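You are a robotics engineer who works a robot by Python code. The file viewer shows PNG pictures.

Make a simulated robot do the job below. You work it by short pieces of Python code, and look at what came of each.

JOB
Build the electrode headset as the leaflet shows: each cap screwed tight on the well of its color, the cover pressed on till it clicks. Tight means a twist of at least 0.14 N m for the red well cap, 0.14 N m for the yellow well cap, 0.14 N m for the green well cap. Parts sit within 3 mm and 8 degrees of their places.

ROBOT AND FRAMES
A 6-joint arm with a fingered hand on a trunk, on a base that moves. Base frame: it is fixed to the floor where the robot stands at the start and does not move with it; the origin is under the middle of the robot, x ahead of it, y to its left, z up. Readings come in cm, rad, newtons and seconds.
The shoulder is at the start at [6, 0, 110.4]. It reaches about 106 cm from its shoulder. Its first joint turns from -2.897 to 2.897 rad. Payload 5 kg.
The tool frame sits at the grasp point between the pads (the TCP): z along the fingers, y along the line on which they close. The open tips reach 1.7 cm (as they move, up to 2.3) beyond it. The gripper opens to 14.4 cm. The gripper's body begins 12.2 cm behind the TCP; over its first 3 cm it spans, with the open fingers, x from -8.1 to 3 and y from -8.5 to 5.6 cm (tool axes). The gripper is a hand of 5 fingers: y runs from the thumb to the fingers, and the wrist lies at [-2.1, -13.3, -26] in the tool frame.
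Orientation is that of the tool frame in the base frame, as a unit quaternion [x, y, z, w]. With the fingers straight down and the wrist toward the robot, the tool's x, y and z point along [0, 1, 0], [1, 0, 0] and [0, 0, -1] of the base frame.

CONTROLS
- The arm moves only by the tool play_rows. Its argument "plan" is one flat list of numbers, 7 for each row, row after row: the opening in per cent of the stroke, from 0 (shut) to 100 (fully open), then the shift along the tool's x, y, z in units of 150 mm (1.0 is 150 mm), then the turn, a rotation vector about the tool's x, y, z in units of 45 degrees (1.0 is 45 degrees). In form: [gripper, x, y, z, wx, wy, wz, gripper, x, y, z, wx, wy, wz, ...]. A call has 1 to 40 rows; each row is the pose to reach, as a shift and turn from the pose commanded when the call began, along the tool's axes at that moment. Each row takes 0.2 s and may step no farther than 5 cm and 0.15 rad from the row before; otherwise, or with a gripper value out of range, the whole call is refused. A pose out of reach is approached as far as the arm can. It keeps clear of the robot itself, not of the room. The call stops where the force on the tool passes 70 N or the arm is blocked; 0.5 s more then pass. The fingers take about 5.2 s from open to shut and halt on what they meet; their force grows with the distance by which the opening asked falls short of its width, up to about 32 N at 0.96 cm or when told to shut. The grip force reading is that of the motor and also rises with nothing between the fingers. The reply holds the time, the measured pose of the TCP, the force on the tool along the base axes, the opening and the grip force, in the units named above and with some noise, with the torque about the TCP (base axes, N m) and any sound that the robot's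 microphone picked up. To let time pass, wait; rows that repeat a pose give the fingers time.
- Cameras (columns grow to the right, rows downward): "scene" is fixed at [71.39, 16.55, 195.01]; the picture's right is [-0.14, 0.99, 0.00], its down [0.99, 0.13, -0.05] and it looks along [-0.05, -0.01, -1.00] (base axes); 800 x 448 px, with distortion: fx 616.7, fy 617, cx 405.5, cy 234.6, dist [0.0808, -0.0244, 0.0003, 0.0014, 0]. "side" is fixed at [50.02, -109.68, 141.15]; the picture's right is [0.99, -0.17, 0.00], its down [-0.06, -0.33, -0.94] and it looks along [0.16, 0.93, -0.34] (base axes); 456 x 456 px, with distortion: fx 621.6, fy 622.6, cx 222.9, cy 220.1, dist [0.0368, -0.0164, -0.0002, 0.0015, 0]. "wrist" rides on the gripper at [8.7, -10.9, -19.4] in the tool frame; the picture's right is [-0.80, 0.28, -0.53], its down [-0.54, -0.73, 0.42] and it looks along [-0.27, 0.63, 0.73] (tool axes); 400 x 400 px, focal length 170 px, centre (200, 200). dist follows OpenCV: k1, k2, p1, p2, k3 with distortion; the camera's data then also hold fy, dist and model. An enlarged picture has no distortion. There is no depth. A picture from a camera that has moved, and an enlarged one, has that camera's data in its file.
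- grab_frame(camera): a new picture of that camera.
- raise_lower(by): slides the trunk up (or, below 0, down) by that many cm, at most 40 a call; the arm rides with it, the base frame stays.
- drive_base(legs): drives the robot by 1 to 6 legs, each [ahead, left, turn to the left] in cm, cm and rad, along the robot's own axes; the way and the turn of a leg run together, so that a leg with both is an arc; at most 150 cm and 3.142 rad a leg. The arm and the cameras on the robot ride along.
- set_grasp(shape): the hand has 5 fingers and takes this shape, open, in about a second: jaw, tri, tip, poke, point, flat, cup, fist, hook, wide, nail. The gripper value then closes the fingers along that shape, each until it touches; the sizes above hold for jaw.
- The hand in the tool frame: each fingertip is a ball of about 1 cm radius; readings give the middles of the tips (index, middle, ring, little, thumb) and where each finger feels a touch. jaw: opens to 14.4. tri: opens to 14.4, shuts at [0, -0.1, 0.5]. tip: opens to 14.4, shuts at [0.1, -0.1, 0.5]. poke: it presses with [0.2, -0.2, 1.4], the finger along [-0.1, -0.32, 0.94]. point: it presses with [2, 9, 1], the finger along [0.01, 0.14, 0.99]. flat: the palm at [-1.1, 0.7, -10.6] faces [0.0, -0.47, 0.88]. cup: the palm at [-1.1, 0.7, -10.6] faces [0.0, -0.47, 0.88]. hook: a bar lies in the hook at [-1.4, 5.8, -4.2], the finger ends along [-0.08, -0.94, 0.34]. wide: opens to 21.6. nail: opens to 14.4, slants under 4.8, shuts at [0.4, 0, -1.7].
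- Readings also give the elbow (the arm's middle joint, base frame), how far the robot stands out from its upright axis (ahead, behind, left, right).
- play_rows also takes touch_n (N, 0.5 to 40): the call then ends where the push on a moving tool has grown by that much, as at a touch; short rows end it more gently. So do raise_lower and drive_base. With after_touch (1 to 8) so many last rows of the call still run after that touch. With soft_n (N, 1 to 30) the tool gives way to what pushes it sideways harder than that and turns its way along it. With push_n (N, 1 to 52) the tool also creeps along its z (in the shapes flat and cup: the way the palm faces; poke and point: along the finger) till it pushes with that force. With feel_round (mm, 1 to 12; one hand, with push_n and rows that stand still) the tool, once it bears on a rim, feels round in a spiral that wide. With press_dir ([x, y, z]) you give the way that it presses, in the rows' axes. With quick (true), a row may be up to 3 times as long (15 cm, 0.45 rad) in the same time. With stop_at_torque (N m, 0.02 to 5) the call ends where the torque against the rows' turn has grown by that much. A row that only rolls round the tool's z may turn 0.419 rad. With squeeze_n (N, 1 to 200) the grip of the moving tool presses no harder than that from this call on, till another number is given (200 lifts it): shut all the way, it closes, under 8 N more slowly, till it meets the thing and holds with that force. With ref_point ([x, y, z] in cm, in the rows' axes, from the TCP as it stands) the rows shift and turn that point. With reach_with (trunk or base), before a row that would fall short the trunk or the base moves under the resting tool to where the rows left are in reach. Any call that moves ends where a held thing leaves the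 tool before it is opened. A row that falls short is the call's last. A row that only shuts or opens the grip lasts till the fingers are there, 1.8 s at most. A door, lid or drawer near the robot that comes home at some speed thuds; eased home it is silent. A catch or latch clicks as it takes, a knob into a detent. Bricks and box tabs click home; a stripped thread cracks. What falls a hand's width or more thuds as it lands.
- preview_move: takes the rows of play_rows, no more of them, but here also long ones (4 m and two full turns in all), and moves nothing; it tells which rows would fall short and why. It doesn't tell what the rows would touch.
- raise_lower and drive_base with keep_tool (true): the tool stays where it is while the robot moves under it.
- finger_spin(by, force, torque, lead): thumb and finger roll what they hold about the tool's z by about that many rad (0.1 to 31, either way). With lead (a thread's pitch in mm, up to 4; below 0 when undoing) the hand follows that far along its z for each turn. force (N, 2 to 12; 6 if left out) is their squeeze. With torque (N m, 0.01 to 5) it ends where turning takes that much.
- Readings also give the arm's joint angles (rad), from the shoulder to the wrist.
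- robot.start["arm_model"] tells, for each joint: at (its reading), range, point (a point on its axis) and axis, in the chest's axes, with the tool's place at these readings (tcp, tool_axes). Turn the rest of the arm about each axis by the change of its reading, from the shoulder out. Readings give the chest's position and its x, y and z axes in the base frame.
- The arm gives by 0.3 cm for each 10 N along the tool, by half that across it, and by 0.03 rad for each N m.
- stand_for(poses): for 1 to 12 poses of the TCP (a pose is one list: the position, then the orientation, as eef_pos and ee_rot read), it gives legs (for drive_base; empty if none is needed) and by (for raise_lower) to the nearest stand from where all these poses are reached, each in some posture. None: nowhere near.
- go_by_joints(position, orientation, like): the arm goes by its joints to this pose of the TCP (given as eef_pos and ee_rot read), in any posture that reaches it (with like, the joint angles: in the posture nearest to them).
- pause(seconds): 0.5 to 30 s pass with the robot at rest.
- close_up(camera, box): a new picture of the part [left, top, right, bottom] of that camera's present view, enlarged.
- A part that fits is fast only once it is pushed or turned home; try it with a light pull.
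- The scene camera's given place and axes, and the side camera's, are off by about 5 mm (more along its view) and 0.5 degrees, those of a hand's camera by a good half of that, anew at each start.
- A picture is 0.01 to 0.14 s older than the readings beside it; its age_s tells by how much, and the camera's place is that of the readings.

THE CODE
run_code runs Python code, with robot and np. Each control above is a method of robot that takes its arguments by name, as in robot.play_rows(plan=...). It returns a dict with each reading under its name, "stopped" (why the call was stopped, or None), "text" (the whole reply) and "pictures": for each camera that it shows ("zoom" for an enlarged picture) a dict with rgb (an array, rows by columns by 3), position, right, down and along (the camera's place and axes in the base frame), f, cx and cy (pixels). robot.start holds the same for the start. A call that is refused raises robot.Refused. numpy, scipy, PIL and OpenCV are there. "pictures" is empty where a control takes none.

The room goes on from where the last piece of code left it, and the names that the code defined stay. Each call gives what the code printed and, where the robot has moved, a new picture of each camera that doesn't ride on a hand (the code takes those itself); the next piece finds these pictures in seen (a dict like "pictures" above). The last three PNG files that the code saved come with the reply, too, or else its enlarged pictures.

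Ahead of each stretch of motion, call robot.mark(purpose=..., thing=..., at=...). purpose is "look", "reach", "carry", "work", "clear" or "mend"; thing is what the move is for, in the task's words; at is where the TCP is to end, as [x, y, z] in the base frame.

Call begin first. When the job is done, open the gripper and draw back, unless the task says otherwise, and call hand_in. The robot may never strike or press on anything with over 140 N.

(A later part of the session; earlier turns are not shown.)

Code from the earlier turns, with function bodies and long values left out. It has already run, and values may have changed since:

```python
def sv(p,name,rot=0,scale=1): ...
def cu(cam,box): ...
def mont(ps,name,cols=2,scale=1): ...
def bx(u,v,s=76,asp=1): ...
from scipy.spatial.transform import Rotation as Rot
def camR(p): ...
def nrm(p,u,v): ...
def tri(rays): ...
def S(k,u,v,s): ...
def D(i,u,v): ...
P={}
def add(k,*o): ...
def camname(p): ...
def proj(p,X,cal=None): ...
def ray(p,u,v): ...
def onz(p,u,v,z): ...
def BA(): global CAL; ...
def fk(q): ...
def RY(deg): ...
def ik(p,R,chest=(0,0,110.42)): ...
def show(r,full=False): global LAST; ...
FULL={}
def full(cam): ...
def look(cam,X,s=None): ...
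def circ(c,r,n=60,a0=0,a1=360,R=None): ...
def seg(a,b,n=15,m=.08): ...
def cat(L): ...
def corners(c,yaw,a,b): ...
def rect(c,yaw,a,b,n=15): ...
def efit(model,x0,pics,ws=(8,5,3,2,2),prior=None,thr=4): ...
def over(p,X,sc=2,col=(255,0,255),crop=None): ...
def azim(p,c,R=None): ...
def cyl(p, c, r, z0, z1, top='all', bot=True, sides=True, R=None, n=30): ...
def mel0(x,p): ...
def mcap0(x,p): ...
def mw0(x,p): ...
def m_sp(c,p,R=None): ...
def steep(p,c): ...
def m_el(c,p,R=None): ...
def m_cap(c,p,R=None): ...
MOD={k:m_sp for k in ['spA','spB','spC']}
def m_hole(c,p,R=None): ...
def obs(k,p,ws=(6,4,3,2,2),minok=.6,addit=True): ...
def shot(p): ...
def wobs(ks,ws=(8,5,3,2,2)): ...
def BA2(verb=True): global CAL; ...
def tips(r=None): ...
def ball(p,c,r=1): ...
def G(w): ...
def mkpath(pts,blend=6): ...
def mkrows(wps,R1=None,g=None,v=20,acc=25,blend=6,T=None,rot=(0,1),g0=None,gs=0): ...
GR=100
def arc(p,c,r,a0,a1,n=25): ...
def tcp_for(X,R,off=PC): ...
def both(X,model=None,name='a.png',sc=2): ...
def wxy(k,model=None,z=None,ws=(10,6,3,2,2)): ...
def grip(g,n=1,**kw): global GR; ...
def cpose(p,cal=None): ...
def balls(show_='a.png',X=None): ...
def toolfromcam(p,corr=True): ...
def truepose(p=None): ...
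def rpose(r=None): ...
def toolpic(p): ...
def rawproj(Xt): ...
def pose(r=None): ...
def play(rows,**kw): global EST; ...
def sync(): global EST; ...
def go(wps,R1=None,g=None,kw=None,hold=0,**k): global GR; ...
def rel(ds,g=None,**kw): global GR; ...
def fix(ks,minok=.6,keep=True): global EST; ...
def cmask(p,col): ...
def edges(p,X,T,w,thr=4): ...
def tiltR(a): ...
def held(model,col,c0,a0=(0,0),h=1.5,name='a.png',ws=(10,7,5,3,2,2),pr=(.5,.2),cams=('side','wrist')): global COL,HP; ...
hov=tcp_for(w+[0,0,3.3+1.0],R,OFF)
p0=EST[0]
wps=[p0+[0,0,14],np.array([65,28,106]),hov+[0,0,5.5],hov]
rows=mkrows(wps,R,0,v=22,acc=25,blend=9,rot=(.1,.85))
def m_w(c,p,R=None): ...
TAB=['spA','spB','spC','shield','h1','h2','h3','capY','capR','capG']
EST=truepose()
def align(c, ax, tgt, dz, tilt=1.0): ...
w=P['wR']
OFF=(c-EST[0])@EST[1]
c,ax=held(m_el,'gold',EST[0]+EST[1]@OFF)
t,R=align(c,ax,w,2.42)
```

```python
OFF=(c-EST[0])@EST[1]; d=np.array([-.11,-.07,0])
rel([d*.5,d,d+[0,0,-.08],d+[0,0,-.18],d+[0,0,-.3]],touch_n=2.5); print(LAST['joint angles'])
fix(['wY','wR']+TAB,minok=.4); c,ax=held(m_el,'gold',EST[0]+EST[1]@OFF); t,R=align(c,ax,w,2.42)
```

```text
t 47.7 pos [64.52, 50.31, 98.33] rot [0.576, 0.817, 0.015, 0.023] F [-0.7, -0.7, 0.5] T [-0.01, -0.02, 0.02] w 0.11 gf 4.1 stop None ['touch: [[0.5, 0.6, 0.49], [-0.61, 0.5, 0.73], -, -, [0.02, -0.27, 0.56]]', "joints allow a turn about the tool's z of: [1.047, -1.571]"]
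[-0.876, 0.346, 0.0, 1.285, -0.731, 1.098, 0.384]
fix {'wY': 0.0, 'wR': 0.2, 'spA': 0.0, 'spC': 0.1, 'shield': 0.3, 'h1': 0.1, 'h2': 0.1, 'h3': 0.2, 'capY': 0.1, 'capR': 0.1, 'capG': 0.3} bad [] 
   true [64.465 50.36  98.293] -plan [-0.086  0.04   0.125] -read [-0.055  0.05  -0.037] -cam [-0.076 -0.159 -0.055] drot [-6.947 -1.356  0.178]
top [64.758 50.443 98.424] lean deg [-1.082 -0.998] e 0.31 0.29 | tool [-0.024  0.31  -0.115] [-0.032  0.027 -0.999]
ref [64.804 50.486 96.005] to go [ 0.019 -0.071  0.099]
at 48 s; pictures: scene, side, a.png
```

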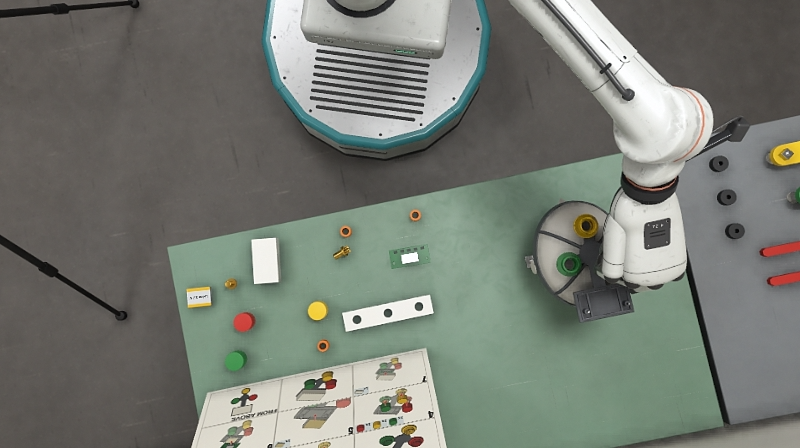

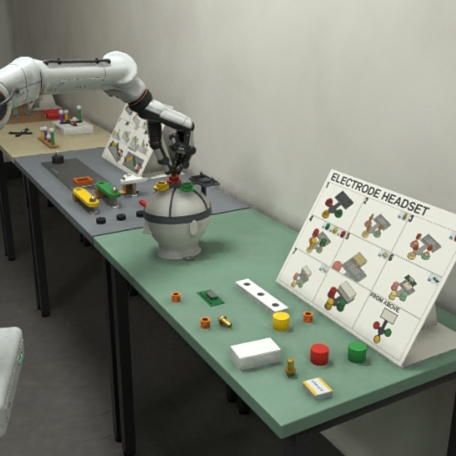

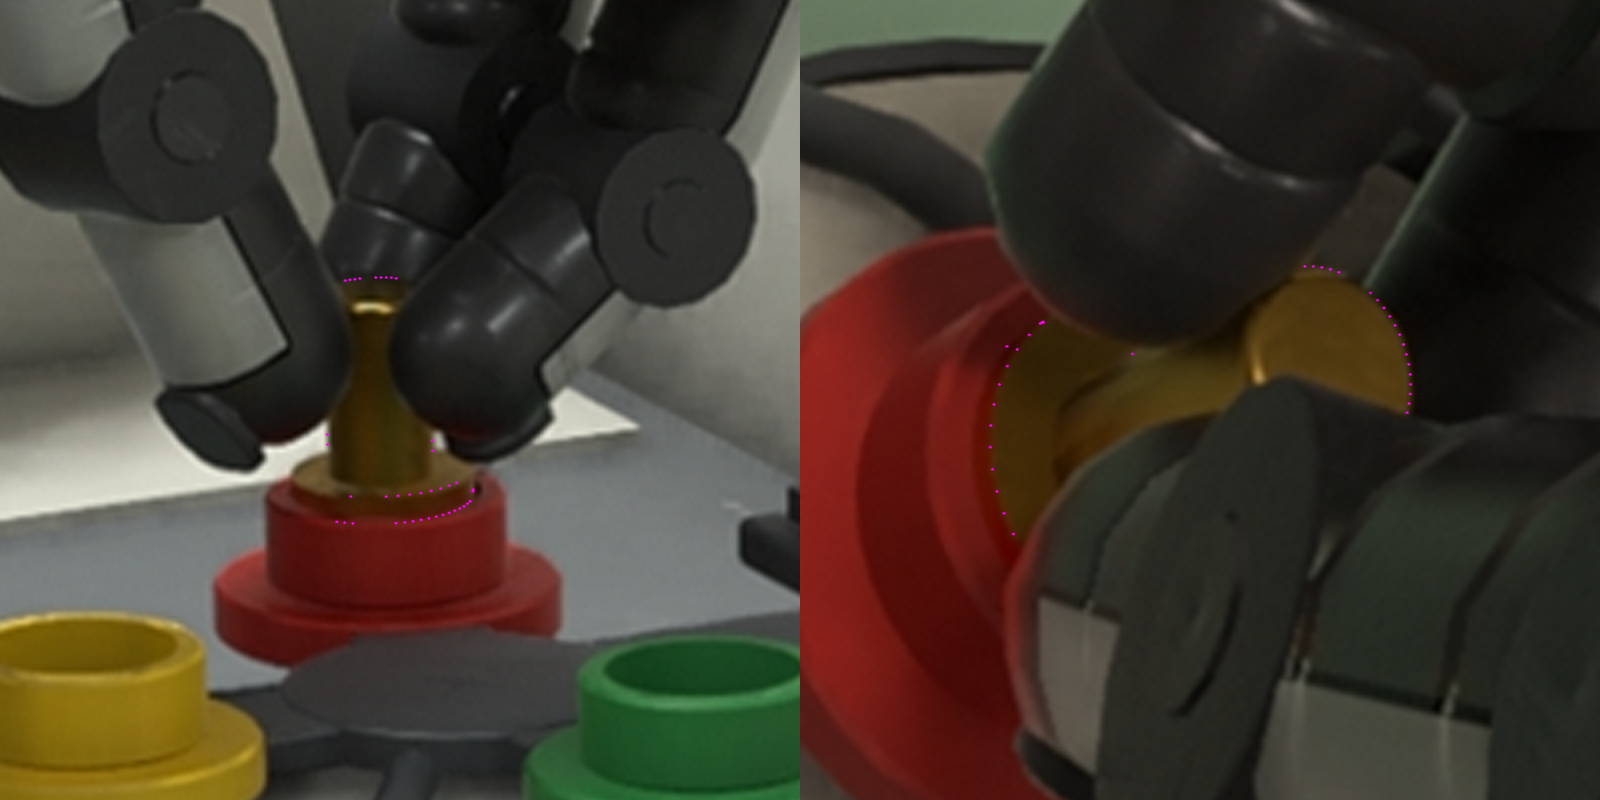

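```python
rel([[0,-.02,-z] for z in (.12,.25,.38,.5,.6)],touch_n=2.5)
sv(look('side',w+[0,0,1],40),'b.png',scale=1.5)
robot.mark(purpose='clear',thing='electrode',at=(EST[0]+[0,0,5]).tolist())
rel([[0,0,0]],G(2.2)); print(LAST['fingertips'])
fix(['wY','wR']+TAB,minok=.4); c,ax=held(m_el,'gold',w+[0,0,1.36],h=.8); print(c-w)
```

```text
t 49.1 pos [64.5, 50.32, 97.67] rot [0.575, 0.818, 0.014, 0.023] F [-0.2, 0.3, -0.3] T [0.04, 0.0, 0.01] w 0.12 gf 4.0 stop None ['touch: [[0.49, 0.61, 0.42], [-0.57, 0.51, 0.54], -, -, [0.06, -0.34, 0.43]]', "joints allow a turn about the tool's z of: [1.047, -1.745]"]
t 50.8 pos [64.5, 50.33, 97.68] rot [0.575, 0.818, 0.014, 0.023] F [-0.3, -0.5, 0.2] T [-0.02, 0.02, 0.05] w 1.96 gf 0.0 stop None ['mean force: [-0.14, -0.05, -0.11]', "joints allow a turn about the tool's z of: [1.047, -1.745]"]
[[1.26, 2.04, 0.58], [-1.31, 2.1, 0.57], [-3.5, -0.99, -7.93], [-5.23, -1.09, -8.87], [0.0, -2.31, 0.47]]
fix {'wY': 0.2, 'wR': 0.2, 'spA': 0.1, 'spC': 0.0, 'shield': 0.2, 'h1': 0.0, 'h2': 0.1, 'h3': 0.1, 'capY': 0.1, 'capR': 0.1, 'capG': 0.2} bad [] 
   true [64.431 50.241 97.659] -plan [-0.034 -0.1   -0.034] -read [-0.069 -0.089 -0.021] -cam [-0.074 -0.013 -0.083] drot [ 0.013 -0.165 -0.023]
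top [64.766 50.373 97.483] lean deg [-0.639 -0.639] e 0.42 0.26 | tool [0.016 0.351 0.195] [-0.028  0.036 -0.999]
[-0.057 -0.041  1.378]
at 51 s; pictures: scene, side, b.png, a.png
```

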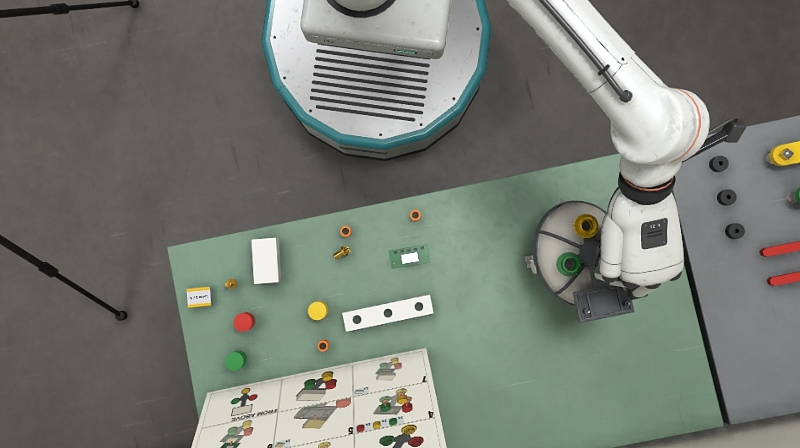

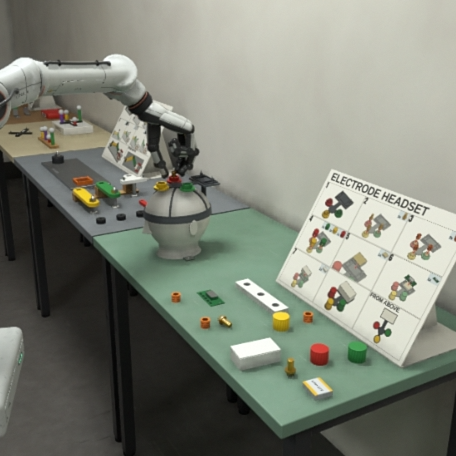

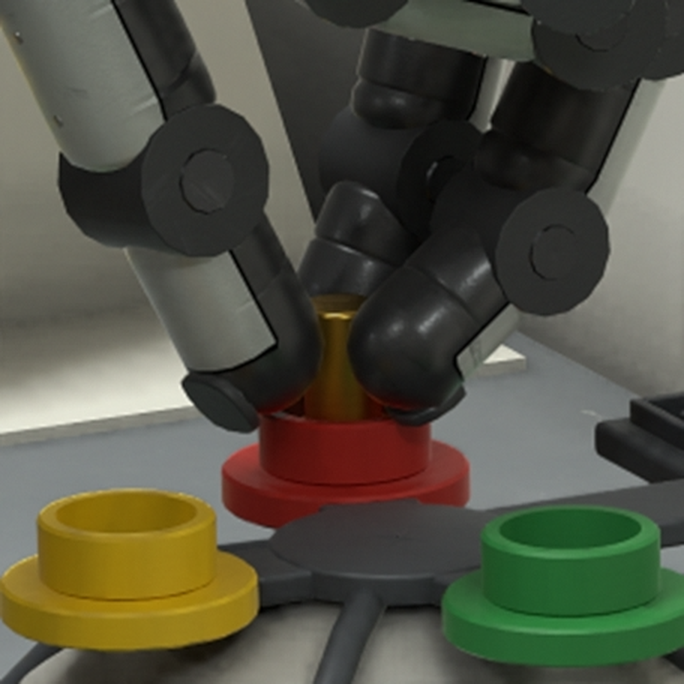

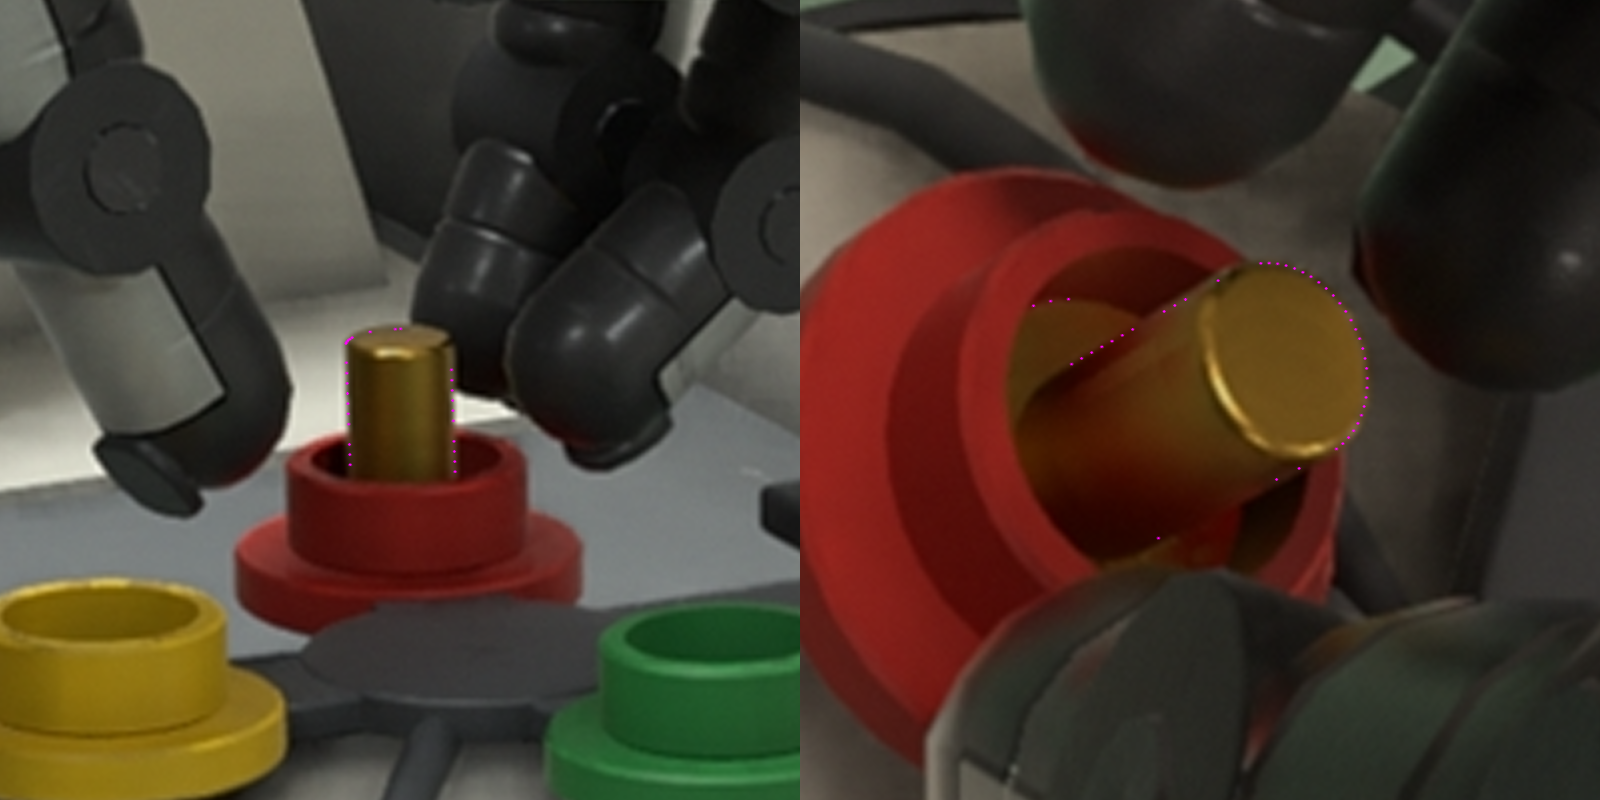

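```python
ELG=np.array([-.02,.29,-.22])
e=P['elC']; R=RY(0); tgt=tcp_for(e,R,ELG); p0=EST[0]
robot.mark(purpose='reach',thing='electrode',at=tgt.tolist())
go([p0+[0,0,7],np.array([67,28,104]),tgt+[0,0,12],tgt+[0,0,2.4]],R,G(2.2),v=24,acc=28,blend=10,rot=(.1,.85))
print(obs('elC',look('side',e),addit=False))
fix(['elC','cover','bat']+TAB,minok=.5); print((e-EST[0])@EST[1])
ps=both(e-[0,0,1],lambda p:m_el(e,p))
```

```text
t 55.8 pos [79.33, -15.32, 81.16] rot [0.707, 0.708, 0.004, -0.001] F [0.0, -0.1, 0.9] T [0.01, -0.05, 0.03] w 1.96 gf 0.1 stop None ["joints allow a turn about the tool's z of: [0.0, -1.745]"]
('elC', 'side', [0.0, -0.0], 0.21, 0.86, True)
fix {'elC': 0.2, 'cover': 0.3, 'spC': 0.3, 'h1': 0.2, 'capY': 0.2, 'capR': 0.2, 'capG': 0.6} bad [('bat', 0.15, 0.13)] 
   true [ 79.241 -15.181  81.236] -plan [-0.091  0.082  0.021] -read [-0.089  0.139  0.076] -cam [-0.093  0.025 -0.033] drot [-1.335  1.086 -1.224]
[-0.262 -0.177  1.787]
at 56 s; pictures: scene, side, a.png
```

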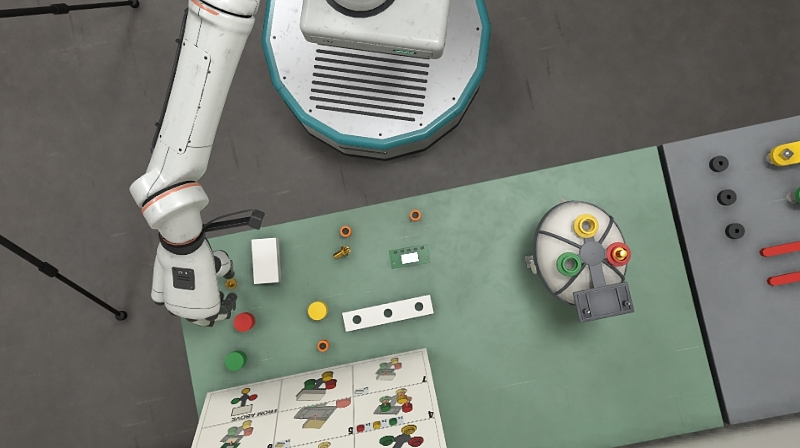

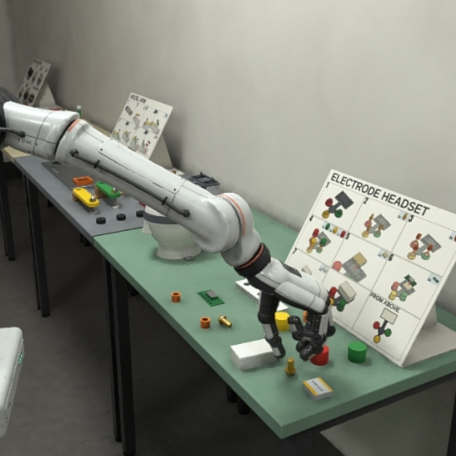

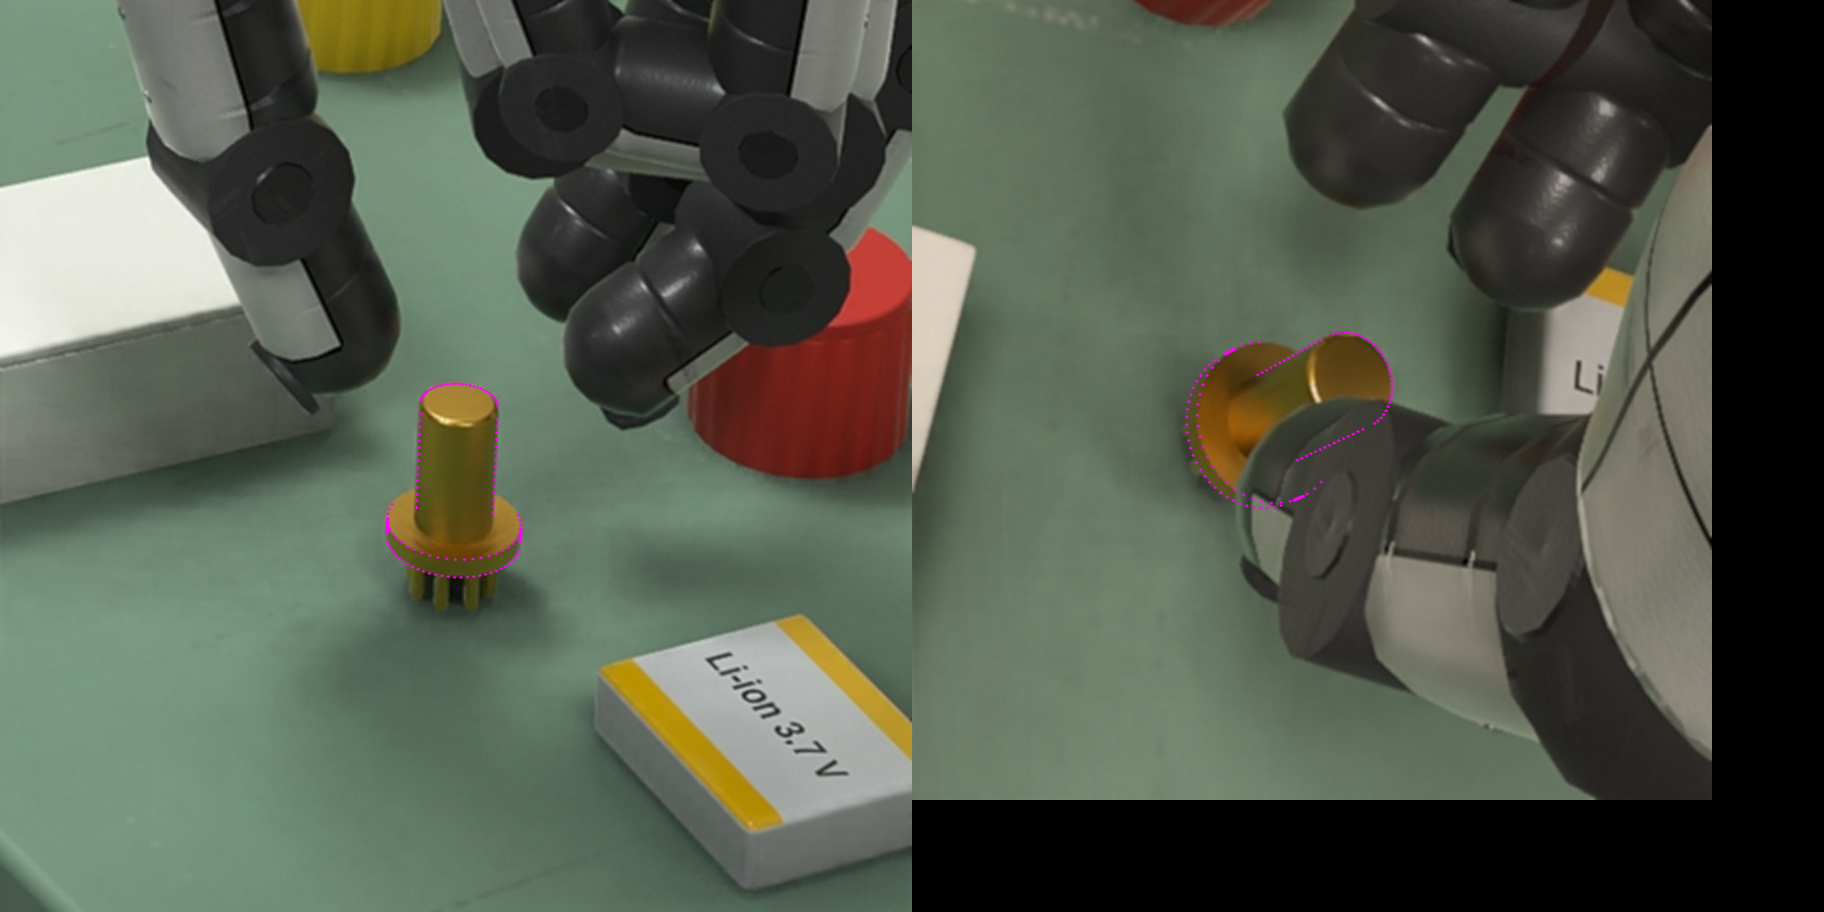

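```python
CMDR=EST[1].copy()
def mkrows(wps,R1=None,g=None,v=20,acc=25,blend=6,T=None,rot=(0,1),g0=None,gs=0):
    p0=EST[0]; Rc=CMDR
    out,s=mkpath([p0]+list(wps),blend); L=max(s[-1],1e-6)
    Dw=np.eye(3) if R1 is None else R1@(Rc if L>8 else EST[1]).T
    rv=Rc.T@Rot.from_matrix(Dw).as_rotvec()
    ta=min(v/acc,np.sqrt(L/acc)); Tt=L/(acc*ta)+ta; fa=ta/Tt; n=max(2,int(np.ceil(max(Tt,T or 0)/.2-1e-6)))
    while True:
        t=np.arange(1,n+1)/n; vm=1/(1-fa)
        u=np.where(t<fa,.5*vm*t*t/fa,np.where(t>1-fa,1-.5*vm*(1-t)**2/fa,vm*(t-fa/2)))
        X=np.c_[[np.interp(u*L,s,out[:,i]) for i in range(3)]].T; w=np.clip((u-rot[0])/(rot[1]-rot[0]),0,1)
        if np.max(np.diff(np.r_[0,w]))*np.linalg.norm(rv)<.14 and np.max(np.diff(np.r_[0,u]))*L<4.8: break
        n+=1
    gg=np.full(n,g,float)
    if g0 is not None: gg[u*L<gs]=g0
    return np.c_[gg,(X-p0)@Rc/15,np.outer(w,rv)/(np.pi/4)]
def blendR(A,B,k): return A@Rot.from_rotvec(k*Rot.from_matrix(A.T@B).as_rotvec()).as_matrix()
def play(rows,**kw):
    global EST,CMDR
    rows=np.array(rows,float); r=show(robot.play_rows(plan=[float(x) for x in rows.ravel()],**kw))
    p0,Rc=EST; Dw=Rot.from_rotvec(CMDR@rows[-1,4:]*np.pi/4).as_matrix(); dr=(p0+CMDR@rows[-1,1:4]*15,Dw@Rc); CMDR=Dw@CMDR
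    if r['stopped'] or 'push_n' in kw or 'soft_n' in kw or np.linalg.norm(dr[0]-r['eef_pos'])>1.0:
        sync()
        if Rot.from_matrix(CMDR.T@EST[1]).magnitude()>.015: CMDR=EST[1].copy()
    else: EST=dr
    if np.abs(rows[-1,1:]).max()>1e-3: CMDR=blendR(CMDR,rpose()[1],.25)
    return r
def rel(ds,g=None,**kw):
    global GR
    gs=np.broadcast_to(GR if g is None else g,(len(ds),)); GR=float(gs[-1])
    return play([[a,*(np.asarray(d,float)@CMDR/15),0,0,0] for a,d in zip(gs,ds)],**kw)
tgt=tcp_for(e,EST[1],ELG)
go([tgt+[0,0,1.0],tgt],None,G(1.7),v=4,acc=6,blend=.6)
fix(['elC','cover']+TAB,minok=.5); print((e-EST[0])@EST[1],LAST['fingertips'])
ps=both(e-[0,0,1],lambda p:m_el(e,p))
```

```text
t 57.2 pos [78.64, -15.55, 79.26] rot [0.707, 0.708, 0.004, -0.001] F [0.3, 0.1, 0.2] T [0.02, 0.0, 0.0] w 1.59 gf 0.1 stop None ["joints allow a turn about the tool's z of: [0.0, -1.745]"]
fix {'elC': 0.3, 'spC': 0.2, 'h1': 0.2, 'capY': 0.3, 'capG': 1.0} bad [('cover', 0.16, 0.32), ('capR', 0.71, 0.98)] 
   true [ 78.635 -15.383  79.279] -plan [-0.146  0.03   0.052] -read [-0.005  0.167  0.019] -cam [-0.118  0.144  0.004] drot [1.402 0.143 0.564]
[-0.05   0.435 -0.168] [[1.19, 1.93, 0.61], [-1.29, 1.86, 0.6], [-3.58, -1.01, -7.79], [-5.11, -1.26, -8.79], [0.01, -2.08, 0.39]]
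at 57 s; pictures: scene, side, a.png
```

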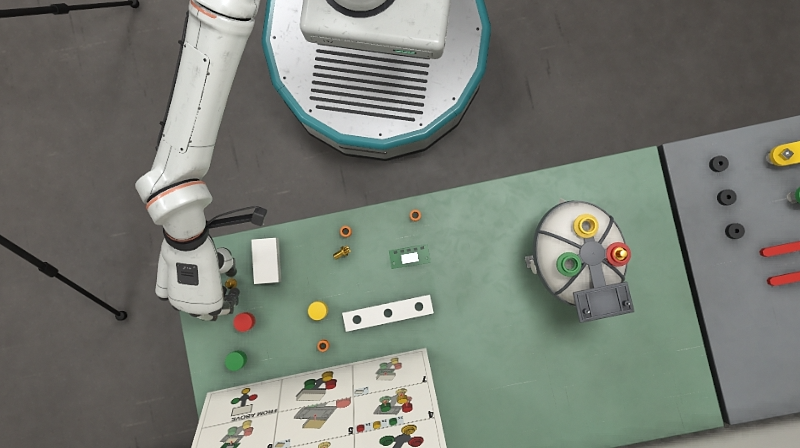

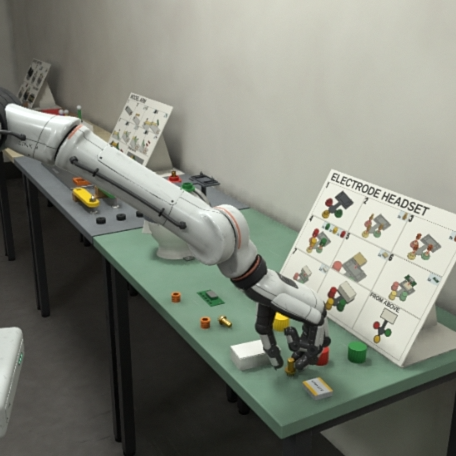

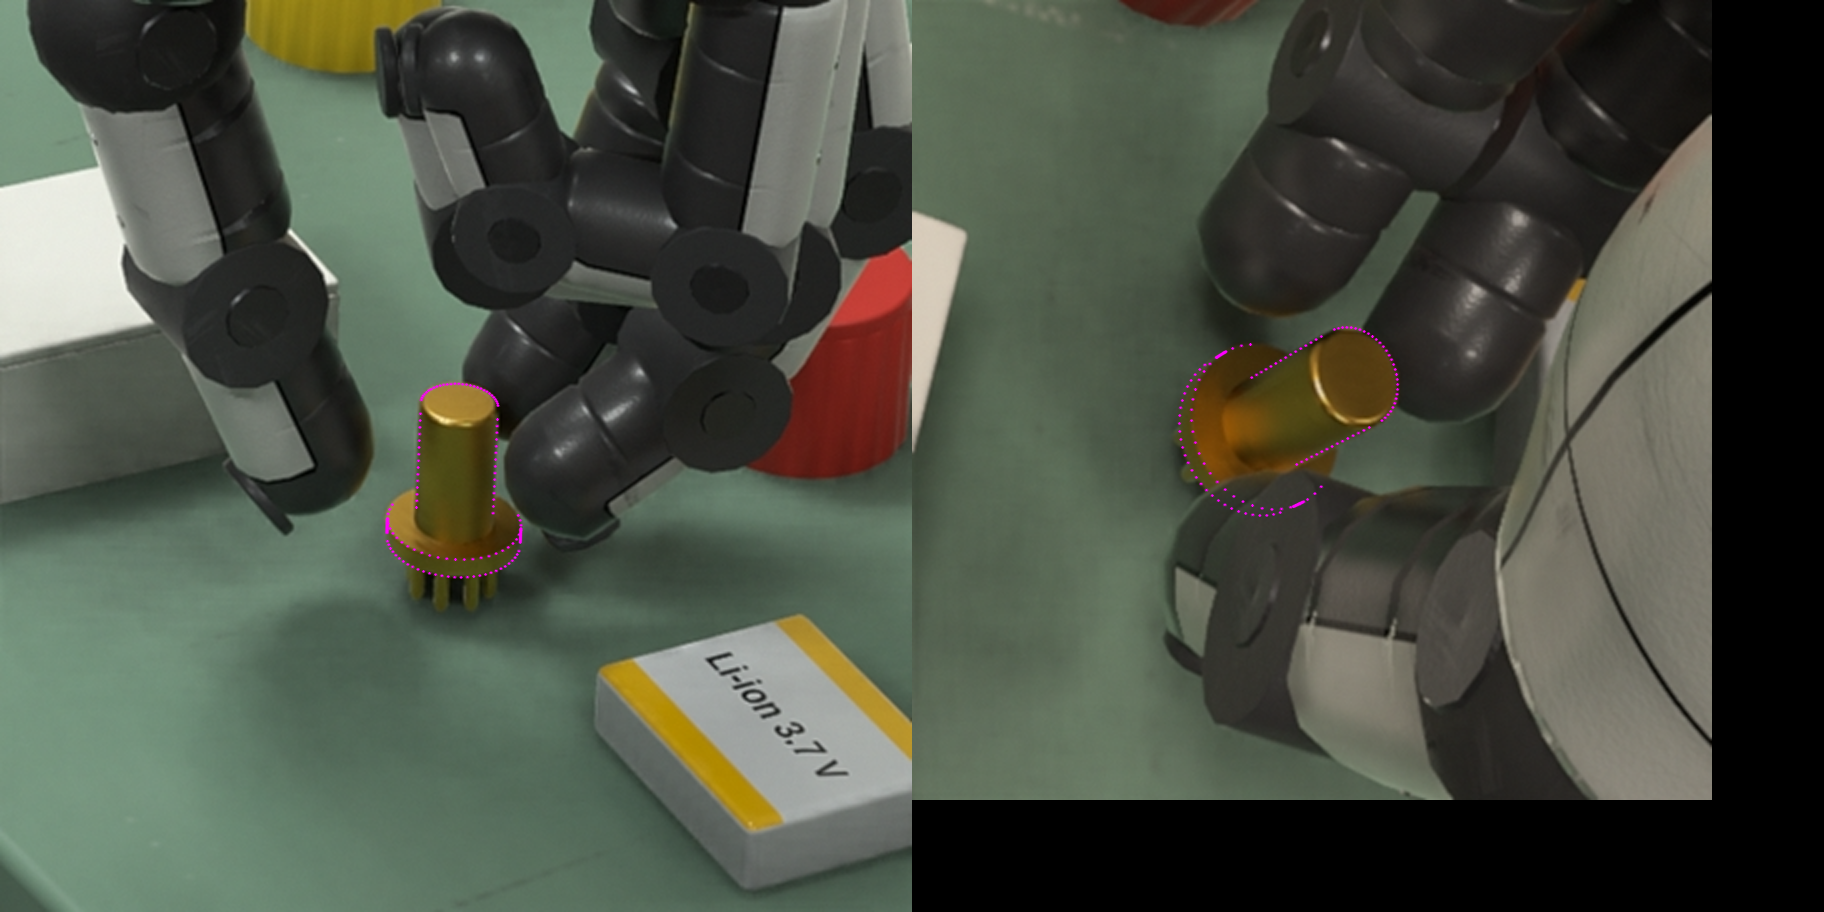

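```python
d=np.array([.08,0,0])
rel([d,d,d],[G(1.3),G(1.3),0],squeeze_n=3); print(LAST['fingertips'])
fix(['cover']+TAB,minok=.5); c,ax=held(m_el,'gold',e)
```

```text
t 59.0 pos [78.7, -15.69, 79.19] rot [0.707, 0.708, 0.004, -0.001] F [-0.7, 0.4, 1.0] T [-0.01, -0.01, 0.05] w 0.25 gf 3.1 stop None ['mean force: [-0.06, 0.14, 0.15]', 'touch: [[0.59, 0.59, 0.53], [-0.45, 0.58, 0.56], -, -, [0.15, -0.27, 0.42]]', "joints allow a turn about the tool's z of: [0.0, -1.745]"]
[[1.13, 1.09, 0.51], [-1.24, 0.97, 0.49], [-3.54, -1.02, -8.29], [-5.27, -1.07, -9.18], [0.01, -1.32, 0.33]]
fix {'cover': 0.3, 'spC': 0.4, 'h1': 0.3, 'capY': 0.4, 'capR': 0.3, 'capG': 0.2} bad [] 
   true [ 78.751 -15.459  79.272] -plan [ 0.036 -0.076 -0.007] -read [0.051 0.231 0.082] -cam [-0.031  0.098 -0.121] drot [-2.443  0.359 -1.446]
top [ 79.099 -15.418  79.499] lean deg [1.49 0.28] e 0.16 0.49 | tool [ 0.042  0.349 -0.226] [ 0.009  0.029 -1.   ]
at 59 s; pictures: scene, side, a.png
```

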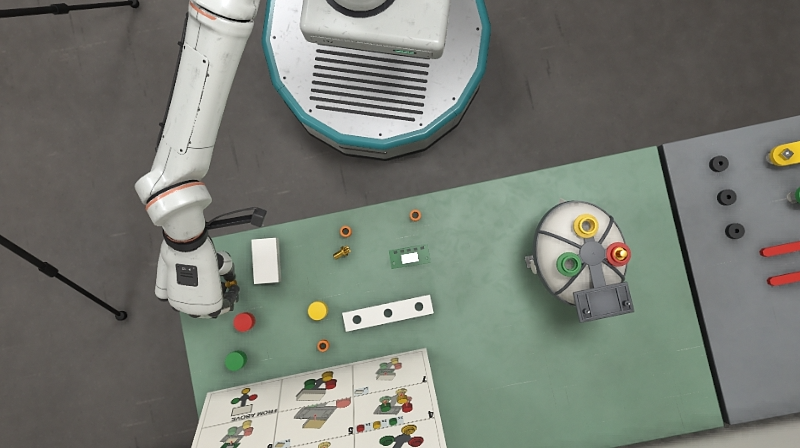

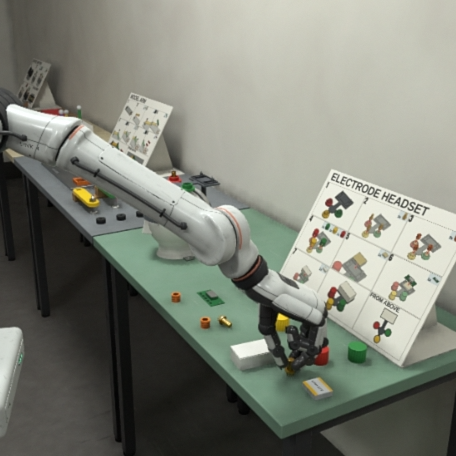

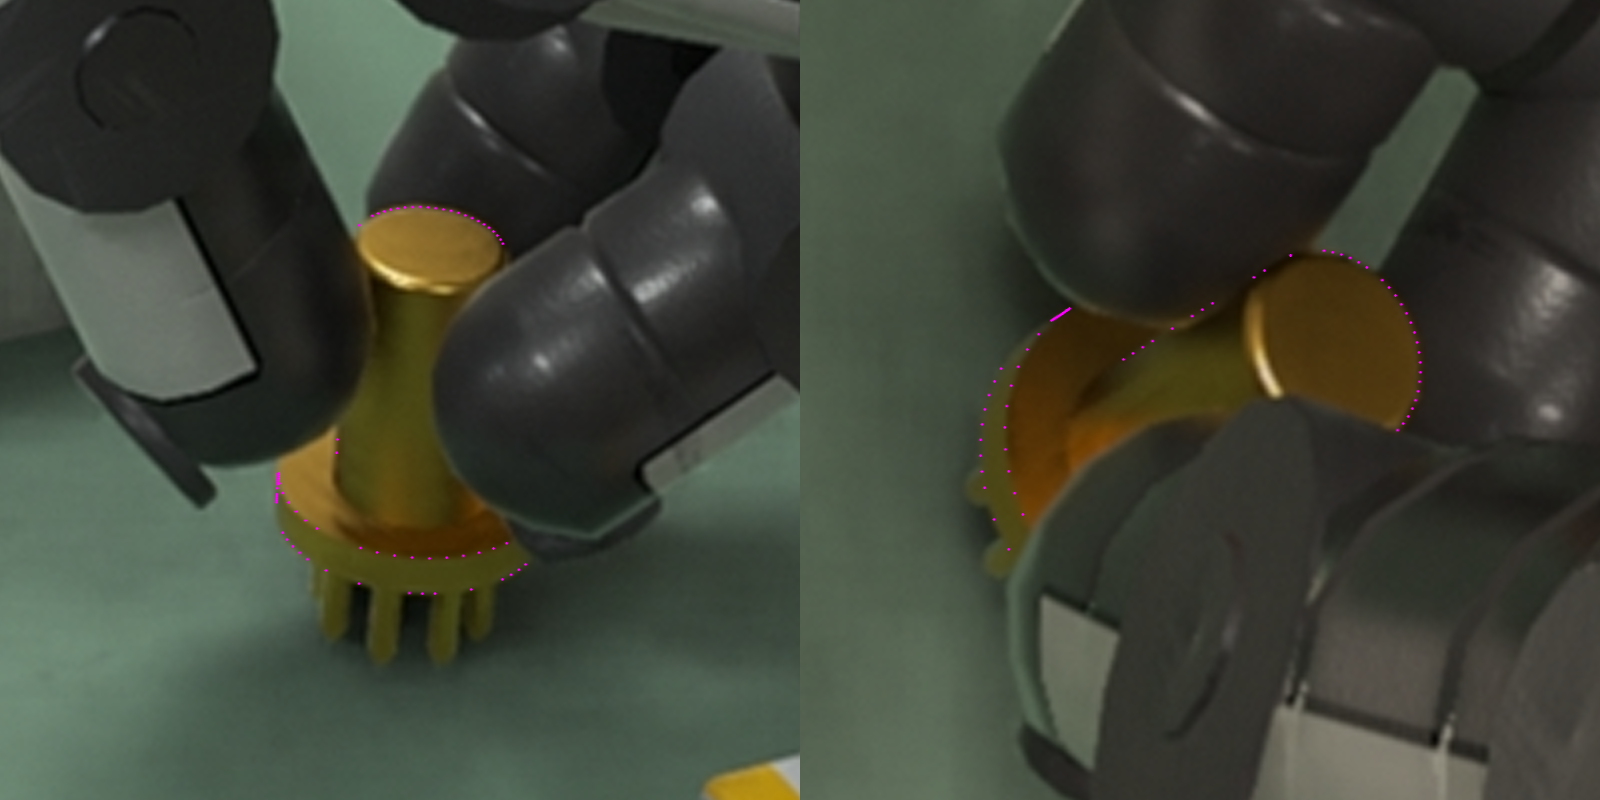

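```python
def upright(yaw,AX,k=1.):
    R=RY(yaw); a=R@AX; rv=np.cross(a,[0,0,1.]); return Rot.from_rotvec(rv/np.linalg.norm(rv)*np.arccos(a[2])*k).as_matrix()@R
OFF=(c-EST[0])@EST[1]; AX=ax@EST[1]
R=upright(20,AX); w=P['wG']; hov=tcp_for(w+[0,0,3.3+0.9],R,OFF); p0=EST[0]
robot.mark(purpose='carry',thing='electrode',at=(hov-[0,0,2.5]).tolist())
go([p0+[0,0,13],np.array([70,22,106]),hov+[0,0,5.5],hov],R,v=24,acc=26,blend=10,rot=(.1,.85))
fix(['wY','wG','wR','rim']+TAB,minok=.45)
c,ax=held(m_el,'gold',EST[0]+EST[1]@OFF); t,R=align(c,ax,w,2.42)
```

```text
t 63.7 pos [66.81, 42.67, 100.18] rot [0.574, 0.819, 0.014, 0.006] F [-1.1, 0.3, -0.4] T [0.01, 0.0, 0.0] w 0.25 gf 3.0 stop None ['touch: [[0.63, 0.61, 0.48], [-0.37, 0.65, 0.43], -, -, [-0.05, -0.32, 0.54]]', "joints allow a turn about the tool's z of: [1.222, -1.745]"]
fix {'wY': 0.2, 'wG': 0.3, 'wR': 0.4, 'rim': 6.2, 'spA': 0.2, 'spB': 0.1, 'spC': 0.1, 'shield': 0.2, 'h1': 0.1, 'h2': 0.1, 'h3': 0.1, 'capY': 0.0, 'capR': 0.1, 'capG': 0.3} bad [] 
   true [ 66.717  42.748 100.148] -plan [-0.454  0.015  0.081] -read [-0.093  0.078 -0.032] -cam [-0.151  0.038 -0.017] drot [-1.596 -1.498  1.314]
top [ 66.986  42.966 100.347] lean deg [1.23  2.999] e 0.25 0.44 | tool [ 0.114  0.333 -0.19 ] [ 0.047  0.067 -0.997]
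ref [66.934 42.84  97.931] to go [ 0.544  0.047 -1.828]
at 64 s; pictures: scene, side, a.png
```

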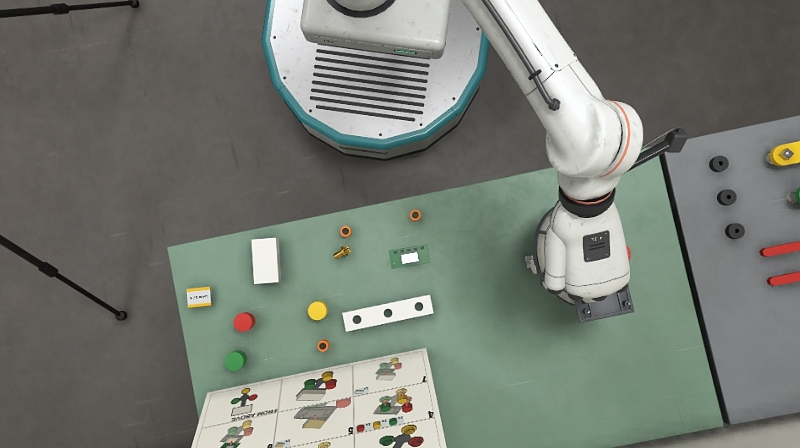

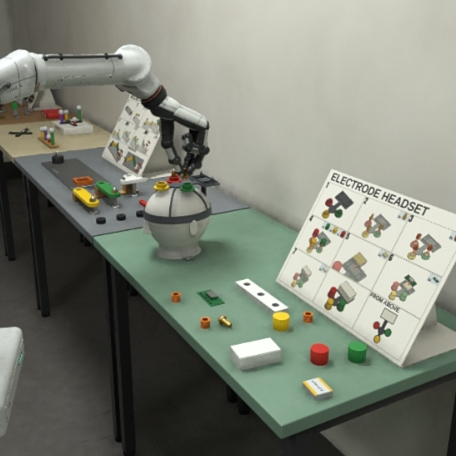

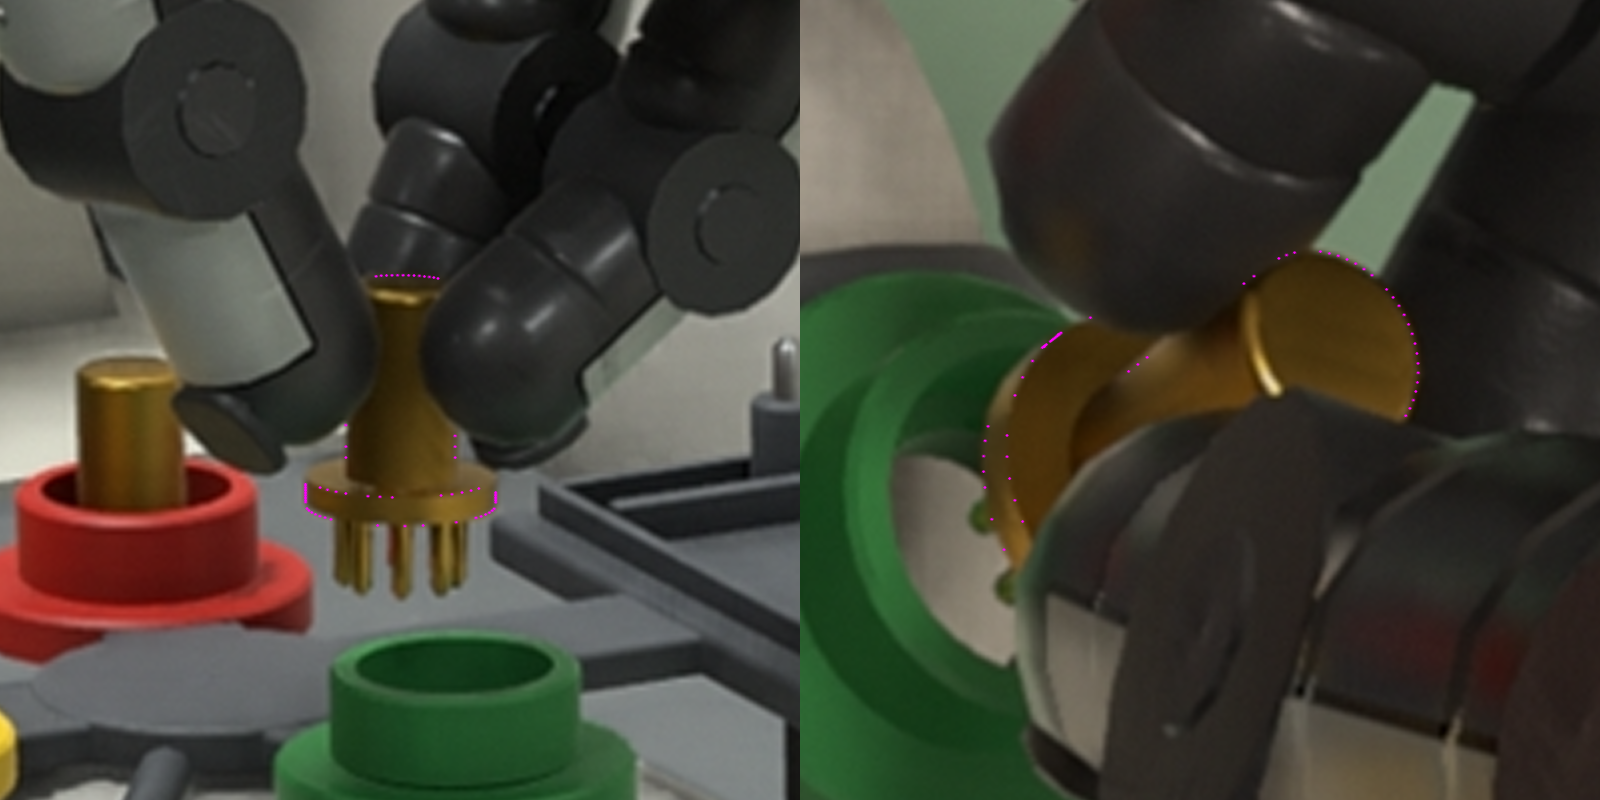

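```python
HEAD=['wY','wG','wR']
t,R=align(c,ax,w+[-.03,0,.2],2.42,tilt=.5); OFF=(c-EST[0])@EST[1]
go([t+[0,0,.9],t],R,v=2.5,acc=4,blend=.5)
fix(HEAD+TAB,minok=.4); c,ax=held(m_el,'gold',EST[0]+EST[1]@OFF); t,R=align(c,ax,w,2.42)
```

```text
ref [66.934 42.84  97.931] to go [ 0.514  0.047 -1.628]
t 65.4 pos [67.45, 42.65, 98.37] rot [0.575, 0.818, 0.027, 0.001] F [-0.7, -0.2, -0.4] T [-0.04, -0.04, 0.01] w 0.24 gf 2.7 stop None ['touch: [[0.55, 0.54, 0.56], [-0.4, 0.59, 0.52], -, -, [-0.06, -0.29, 0.42]]', "joints allow a turn about the tool's z of: [1.396, -1.745]"]
fix {'wY': 0.1, 'wR': 0.1, 'spA': 0.0, 'spC': 0.0, 'shield': 0.3, 'h1': 0.2, 'h2': 0.1, 'h3': 0.1, 'capY': 0.1, 'capR': 0.1, 'capG': 0.2} bad [('wG', 0.38, 0.4)] 
   true [67.454 42.737 98.338] -plan [ 0.247 -0.    -0.176] -read [ 0.004  0.087 -0.032] -cam [-0.08  -0.149 -0.031] drot [ 1.187  4.285 -0.41 ]
top [67.701 42.946 98.569] lean deg [0.115 0.621] e 0.19 0.44 | tool [ 0.119  0.314 -0.214] [ 0.038  0.05  -0.998]
ref [67.696 42.92  96.149] to go [-0.218 -0.033 -0.046]
at 65 s; pictures: scene, side, a.png
```

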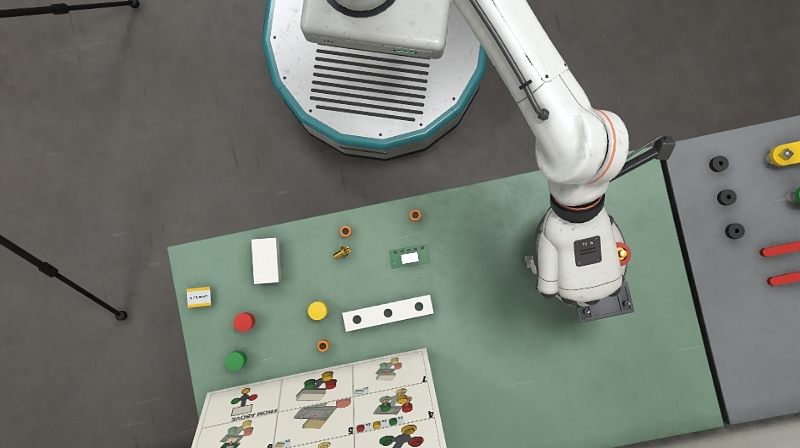

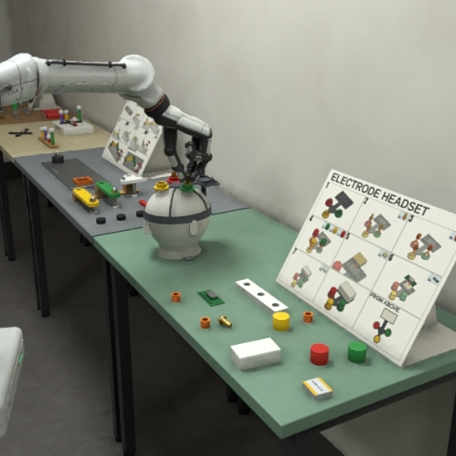

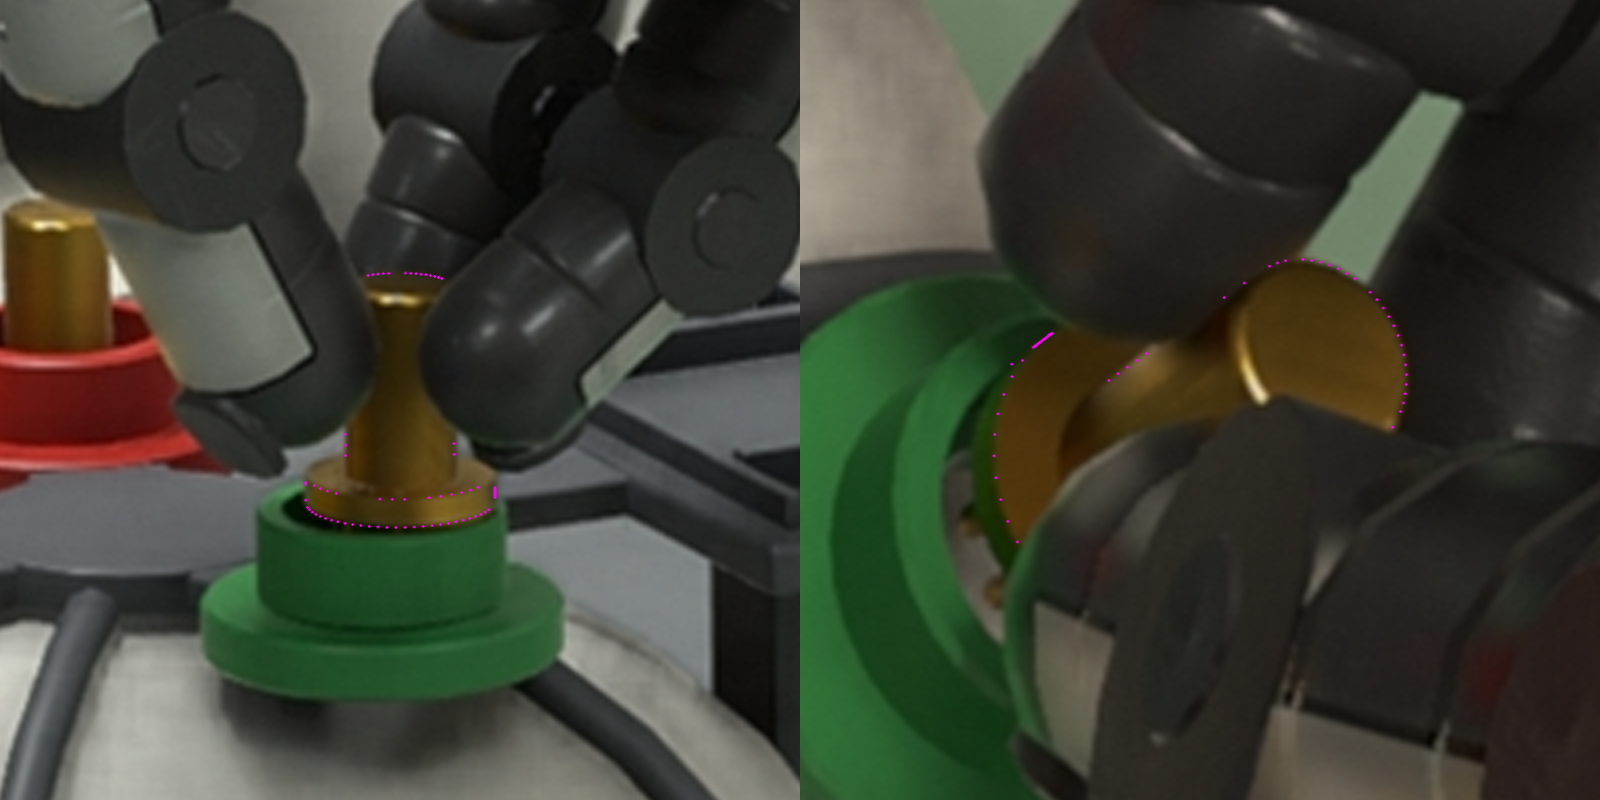

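```python
OFF=(c-EST[0])@EST[1]; d=np.array([-.14,-.02,0])
rel([d*.5,d,d+[0,0,-.05],d+[0,0,-.15],d+[0,0,-.27]],touch_n=2.5); print(LAST['joint angles'])
fix(HEAD+TAB,minok=.35); c,ax=held(m_el,'gold',EST[0]+EST[1]@OFF); t,R=align(c,ax,w,2.42)
```

```text
t 66.7 pos [67.38, 42.65, 98.27] rot [0.575, 0.818, 0.027, 0.001] F [-0.8, -0.5, 1.0] T [0.04, 0.0, 0.02] w 0.24 gf 2.7 stop None ['touch: [[0.55, 0.55, 0.53], [-0.42, 0.58, 0.64], -, -, [0.07, -0.29, 0.41]]', "joints allow a turn about the tool's z of: [1.396, -1.745]"]
[-0.717, 0.225, 0.0, 1.449, -0.543, 0.962, 0.251]
fix {'wY': 0.3, 'wG': 0.6, 'wR': 0.1, 'spA': 0.1, 'spC': 0.2, 'shield': 0.3, 'h1': 0.1, 'h2': 0.1, 'h3': 0.1, 'capY': 0.1, 'capR': 0.1, 'capG': 0.2} bad [] 
   true [67.279 42.712 98.312] -plan [-0.034 -0.005  0.244] -read [-0.101  0.062  0.042] -cam [-0.056 -0.047 -0.032] drot [ 0.795 -0.381 -0.269]
top [67.552 42.923 98.502] lean deg [-0.144  1.623] e 0.22 0.44 | tool [ 0.111  0.337 -0.171] [ 0.057  0.052 -0.997]
ref [67.558 42.855 96.083] to go [-0.08   0.032  0.021]
at 67 s; pictures: scene, side, a.png
```

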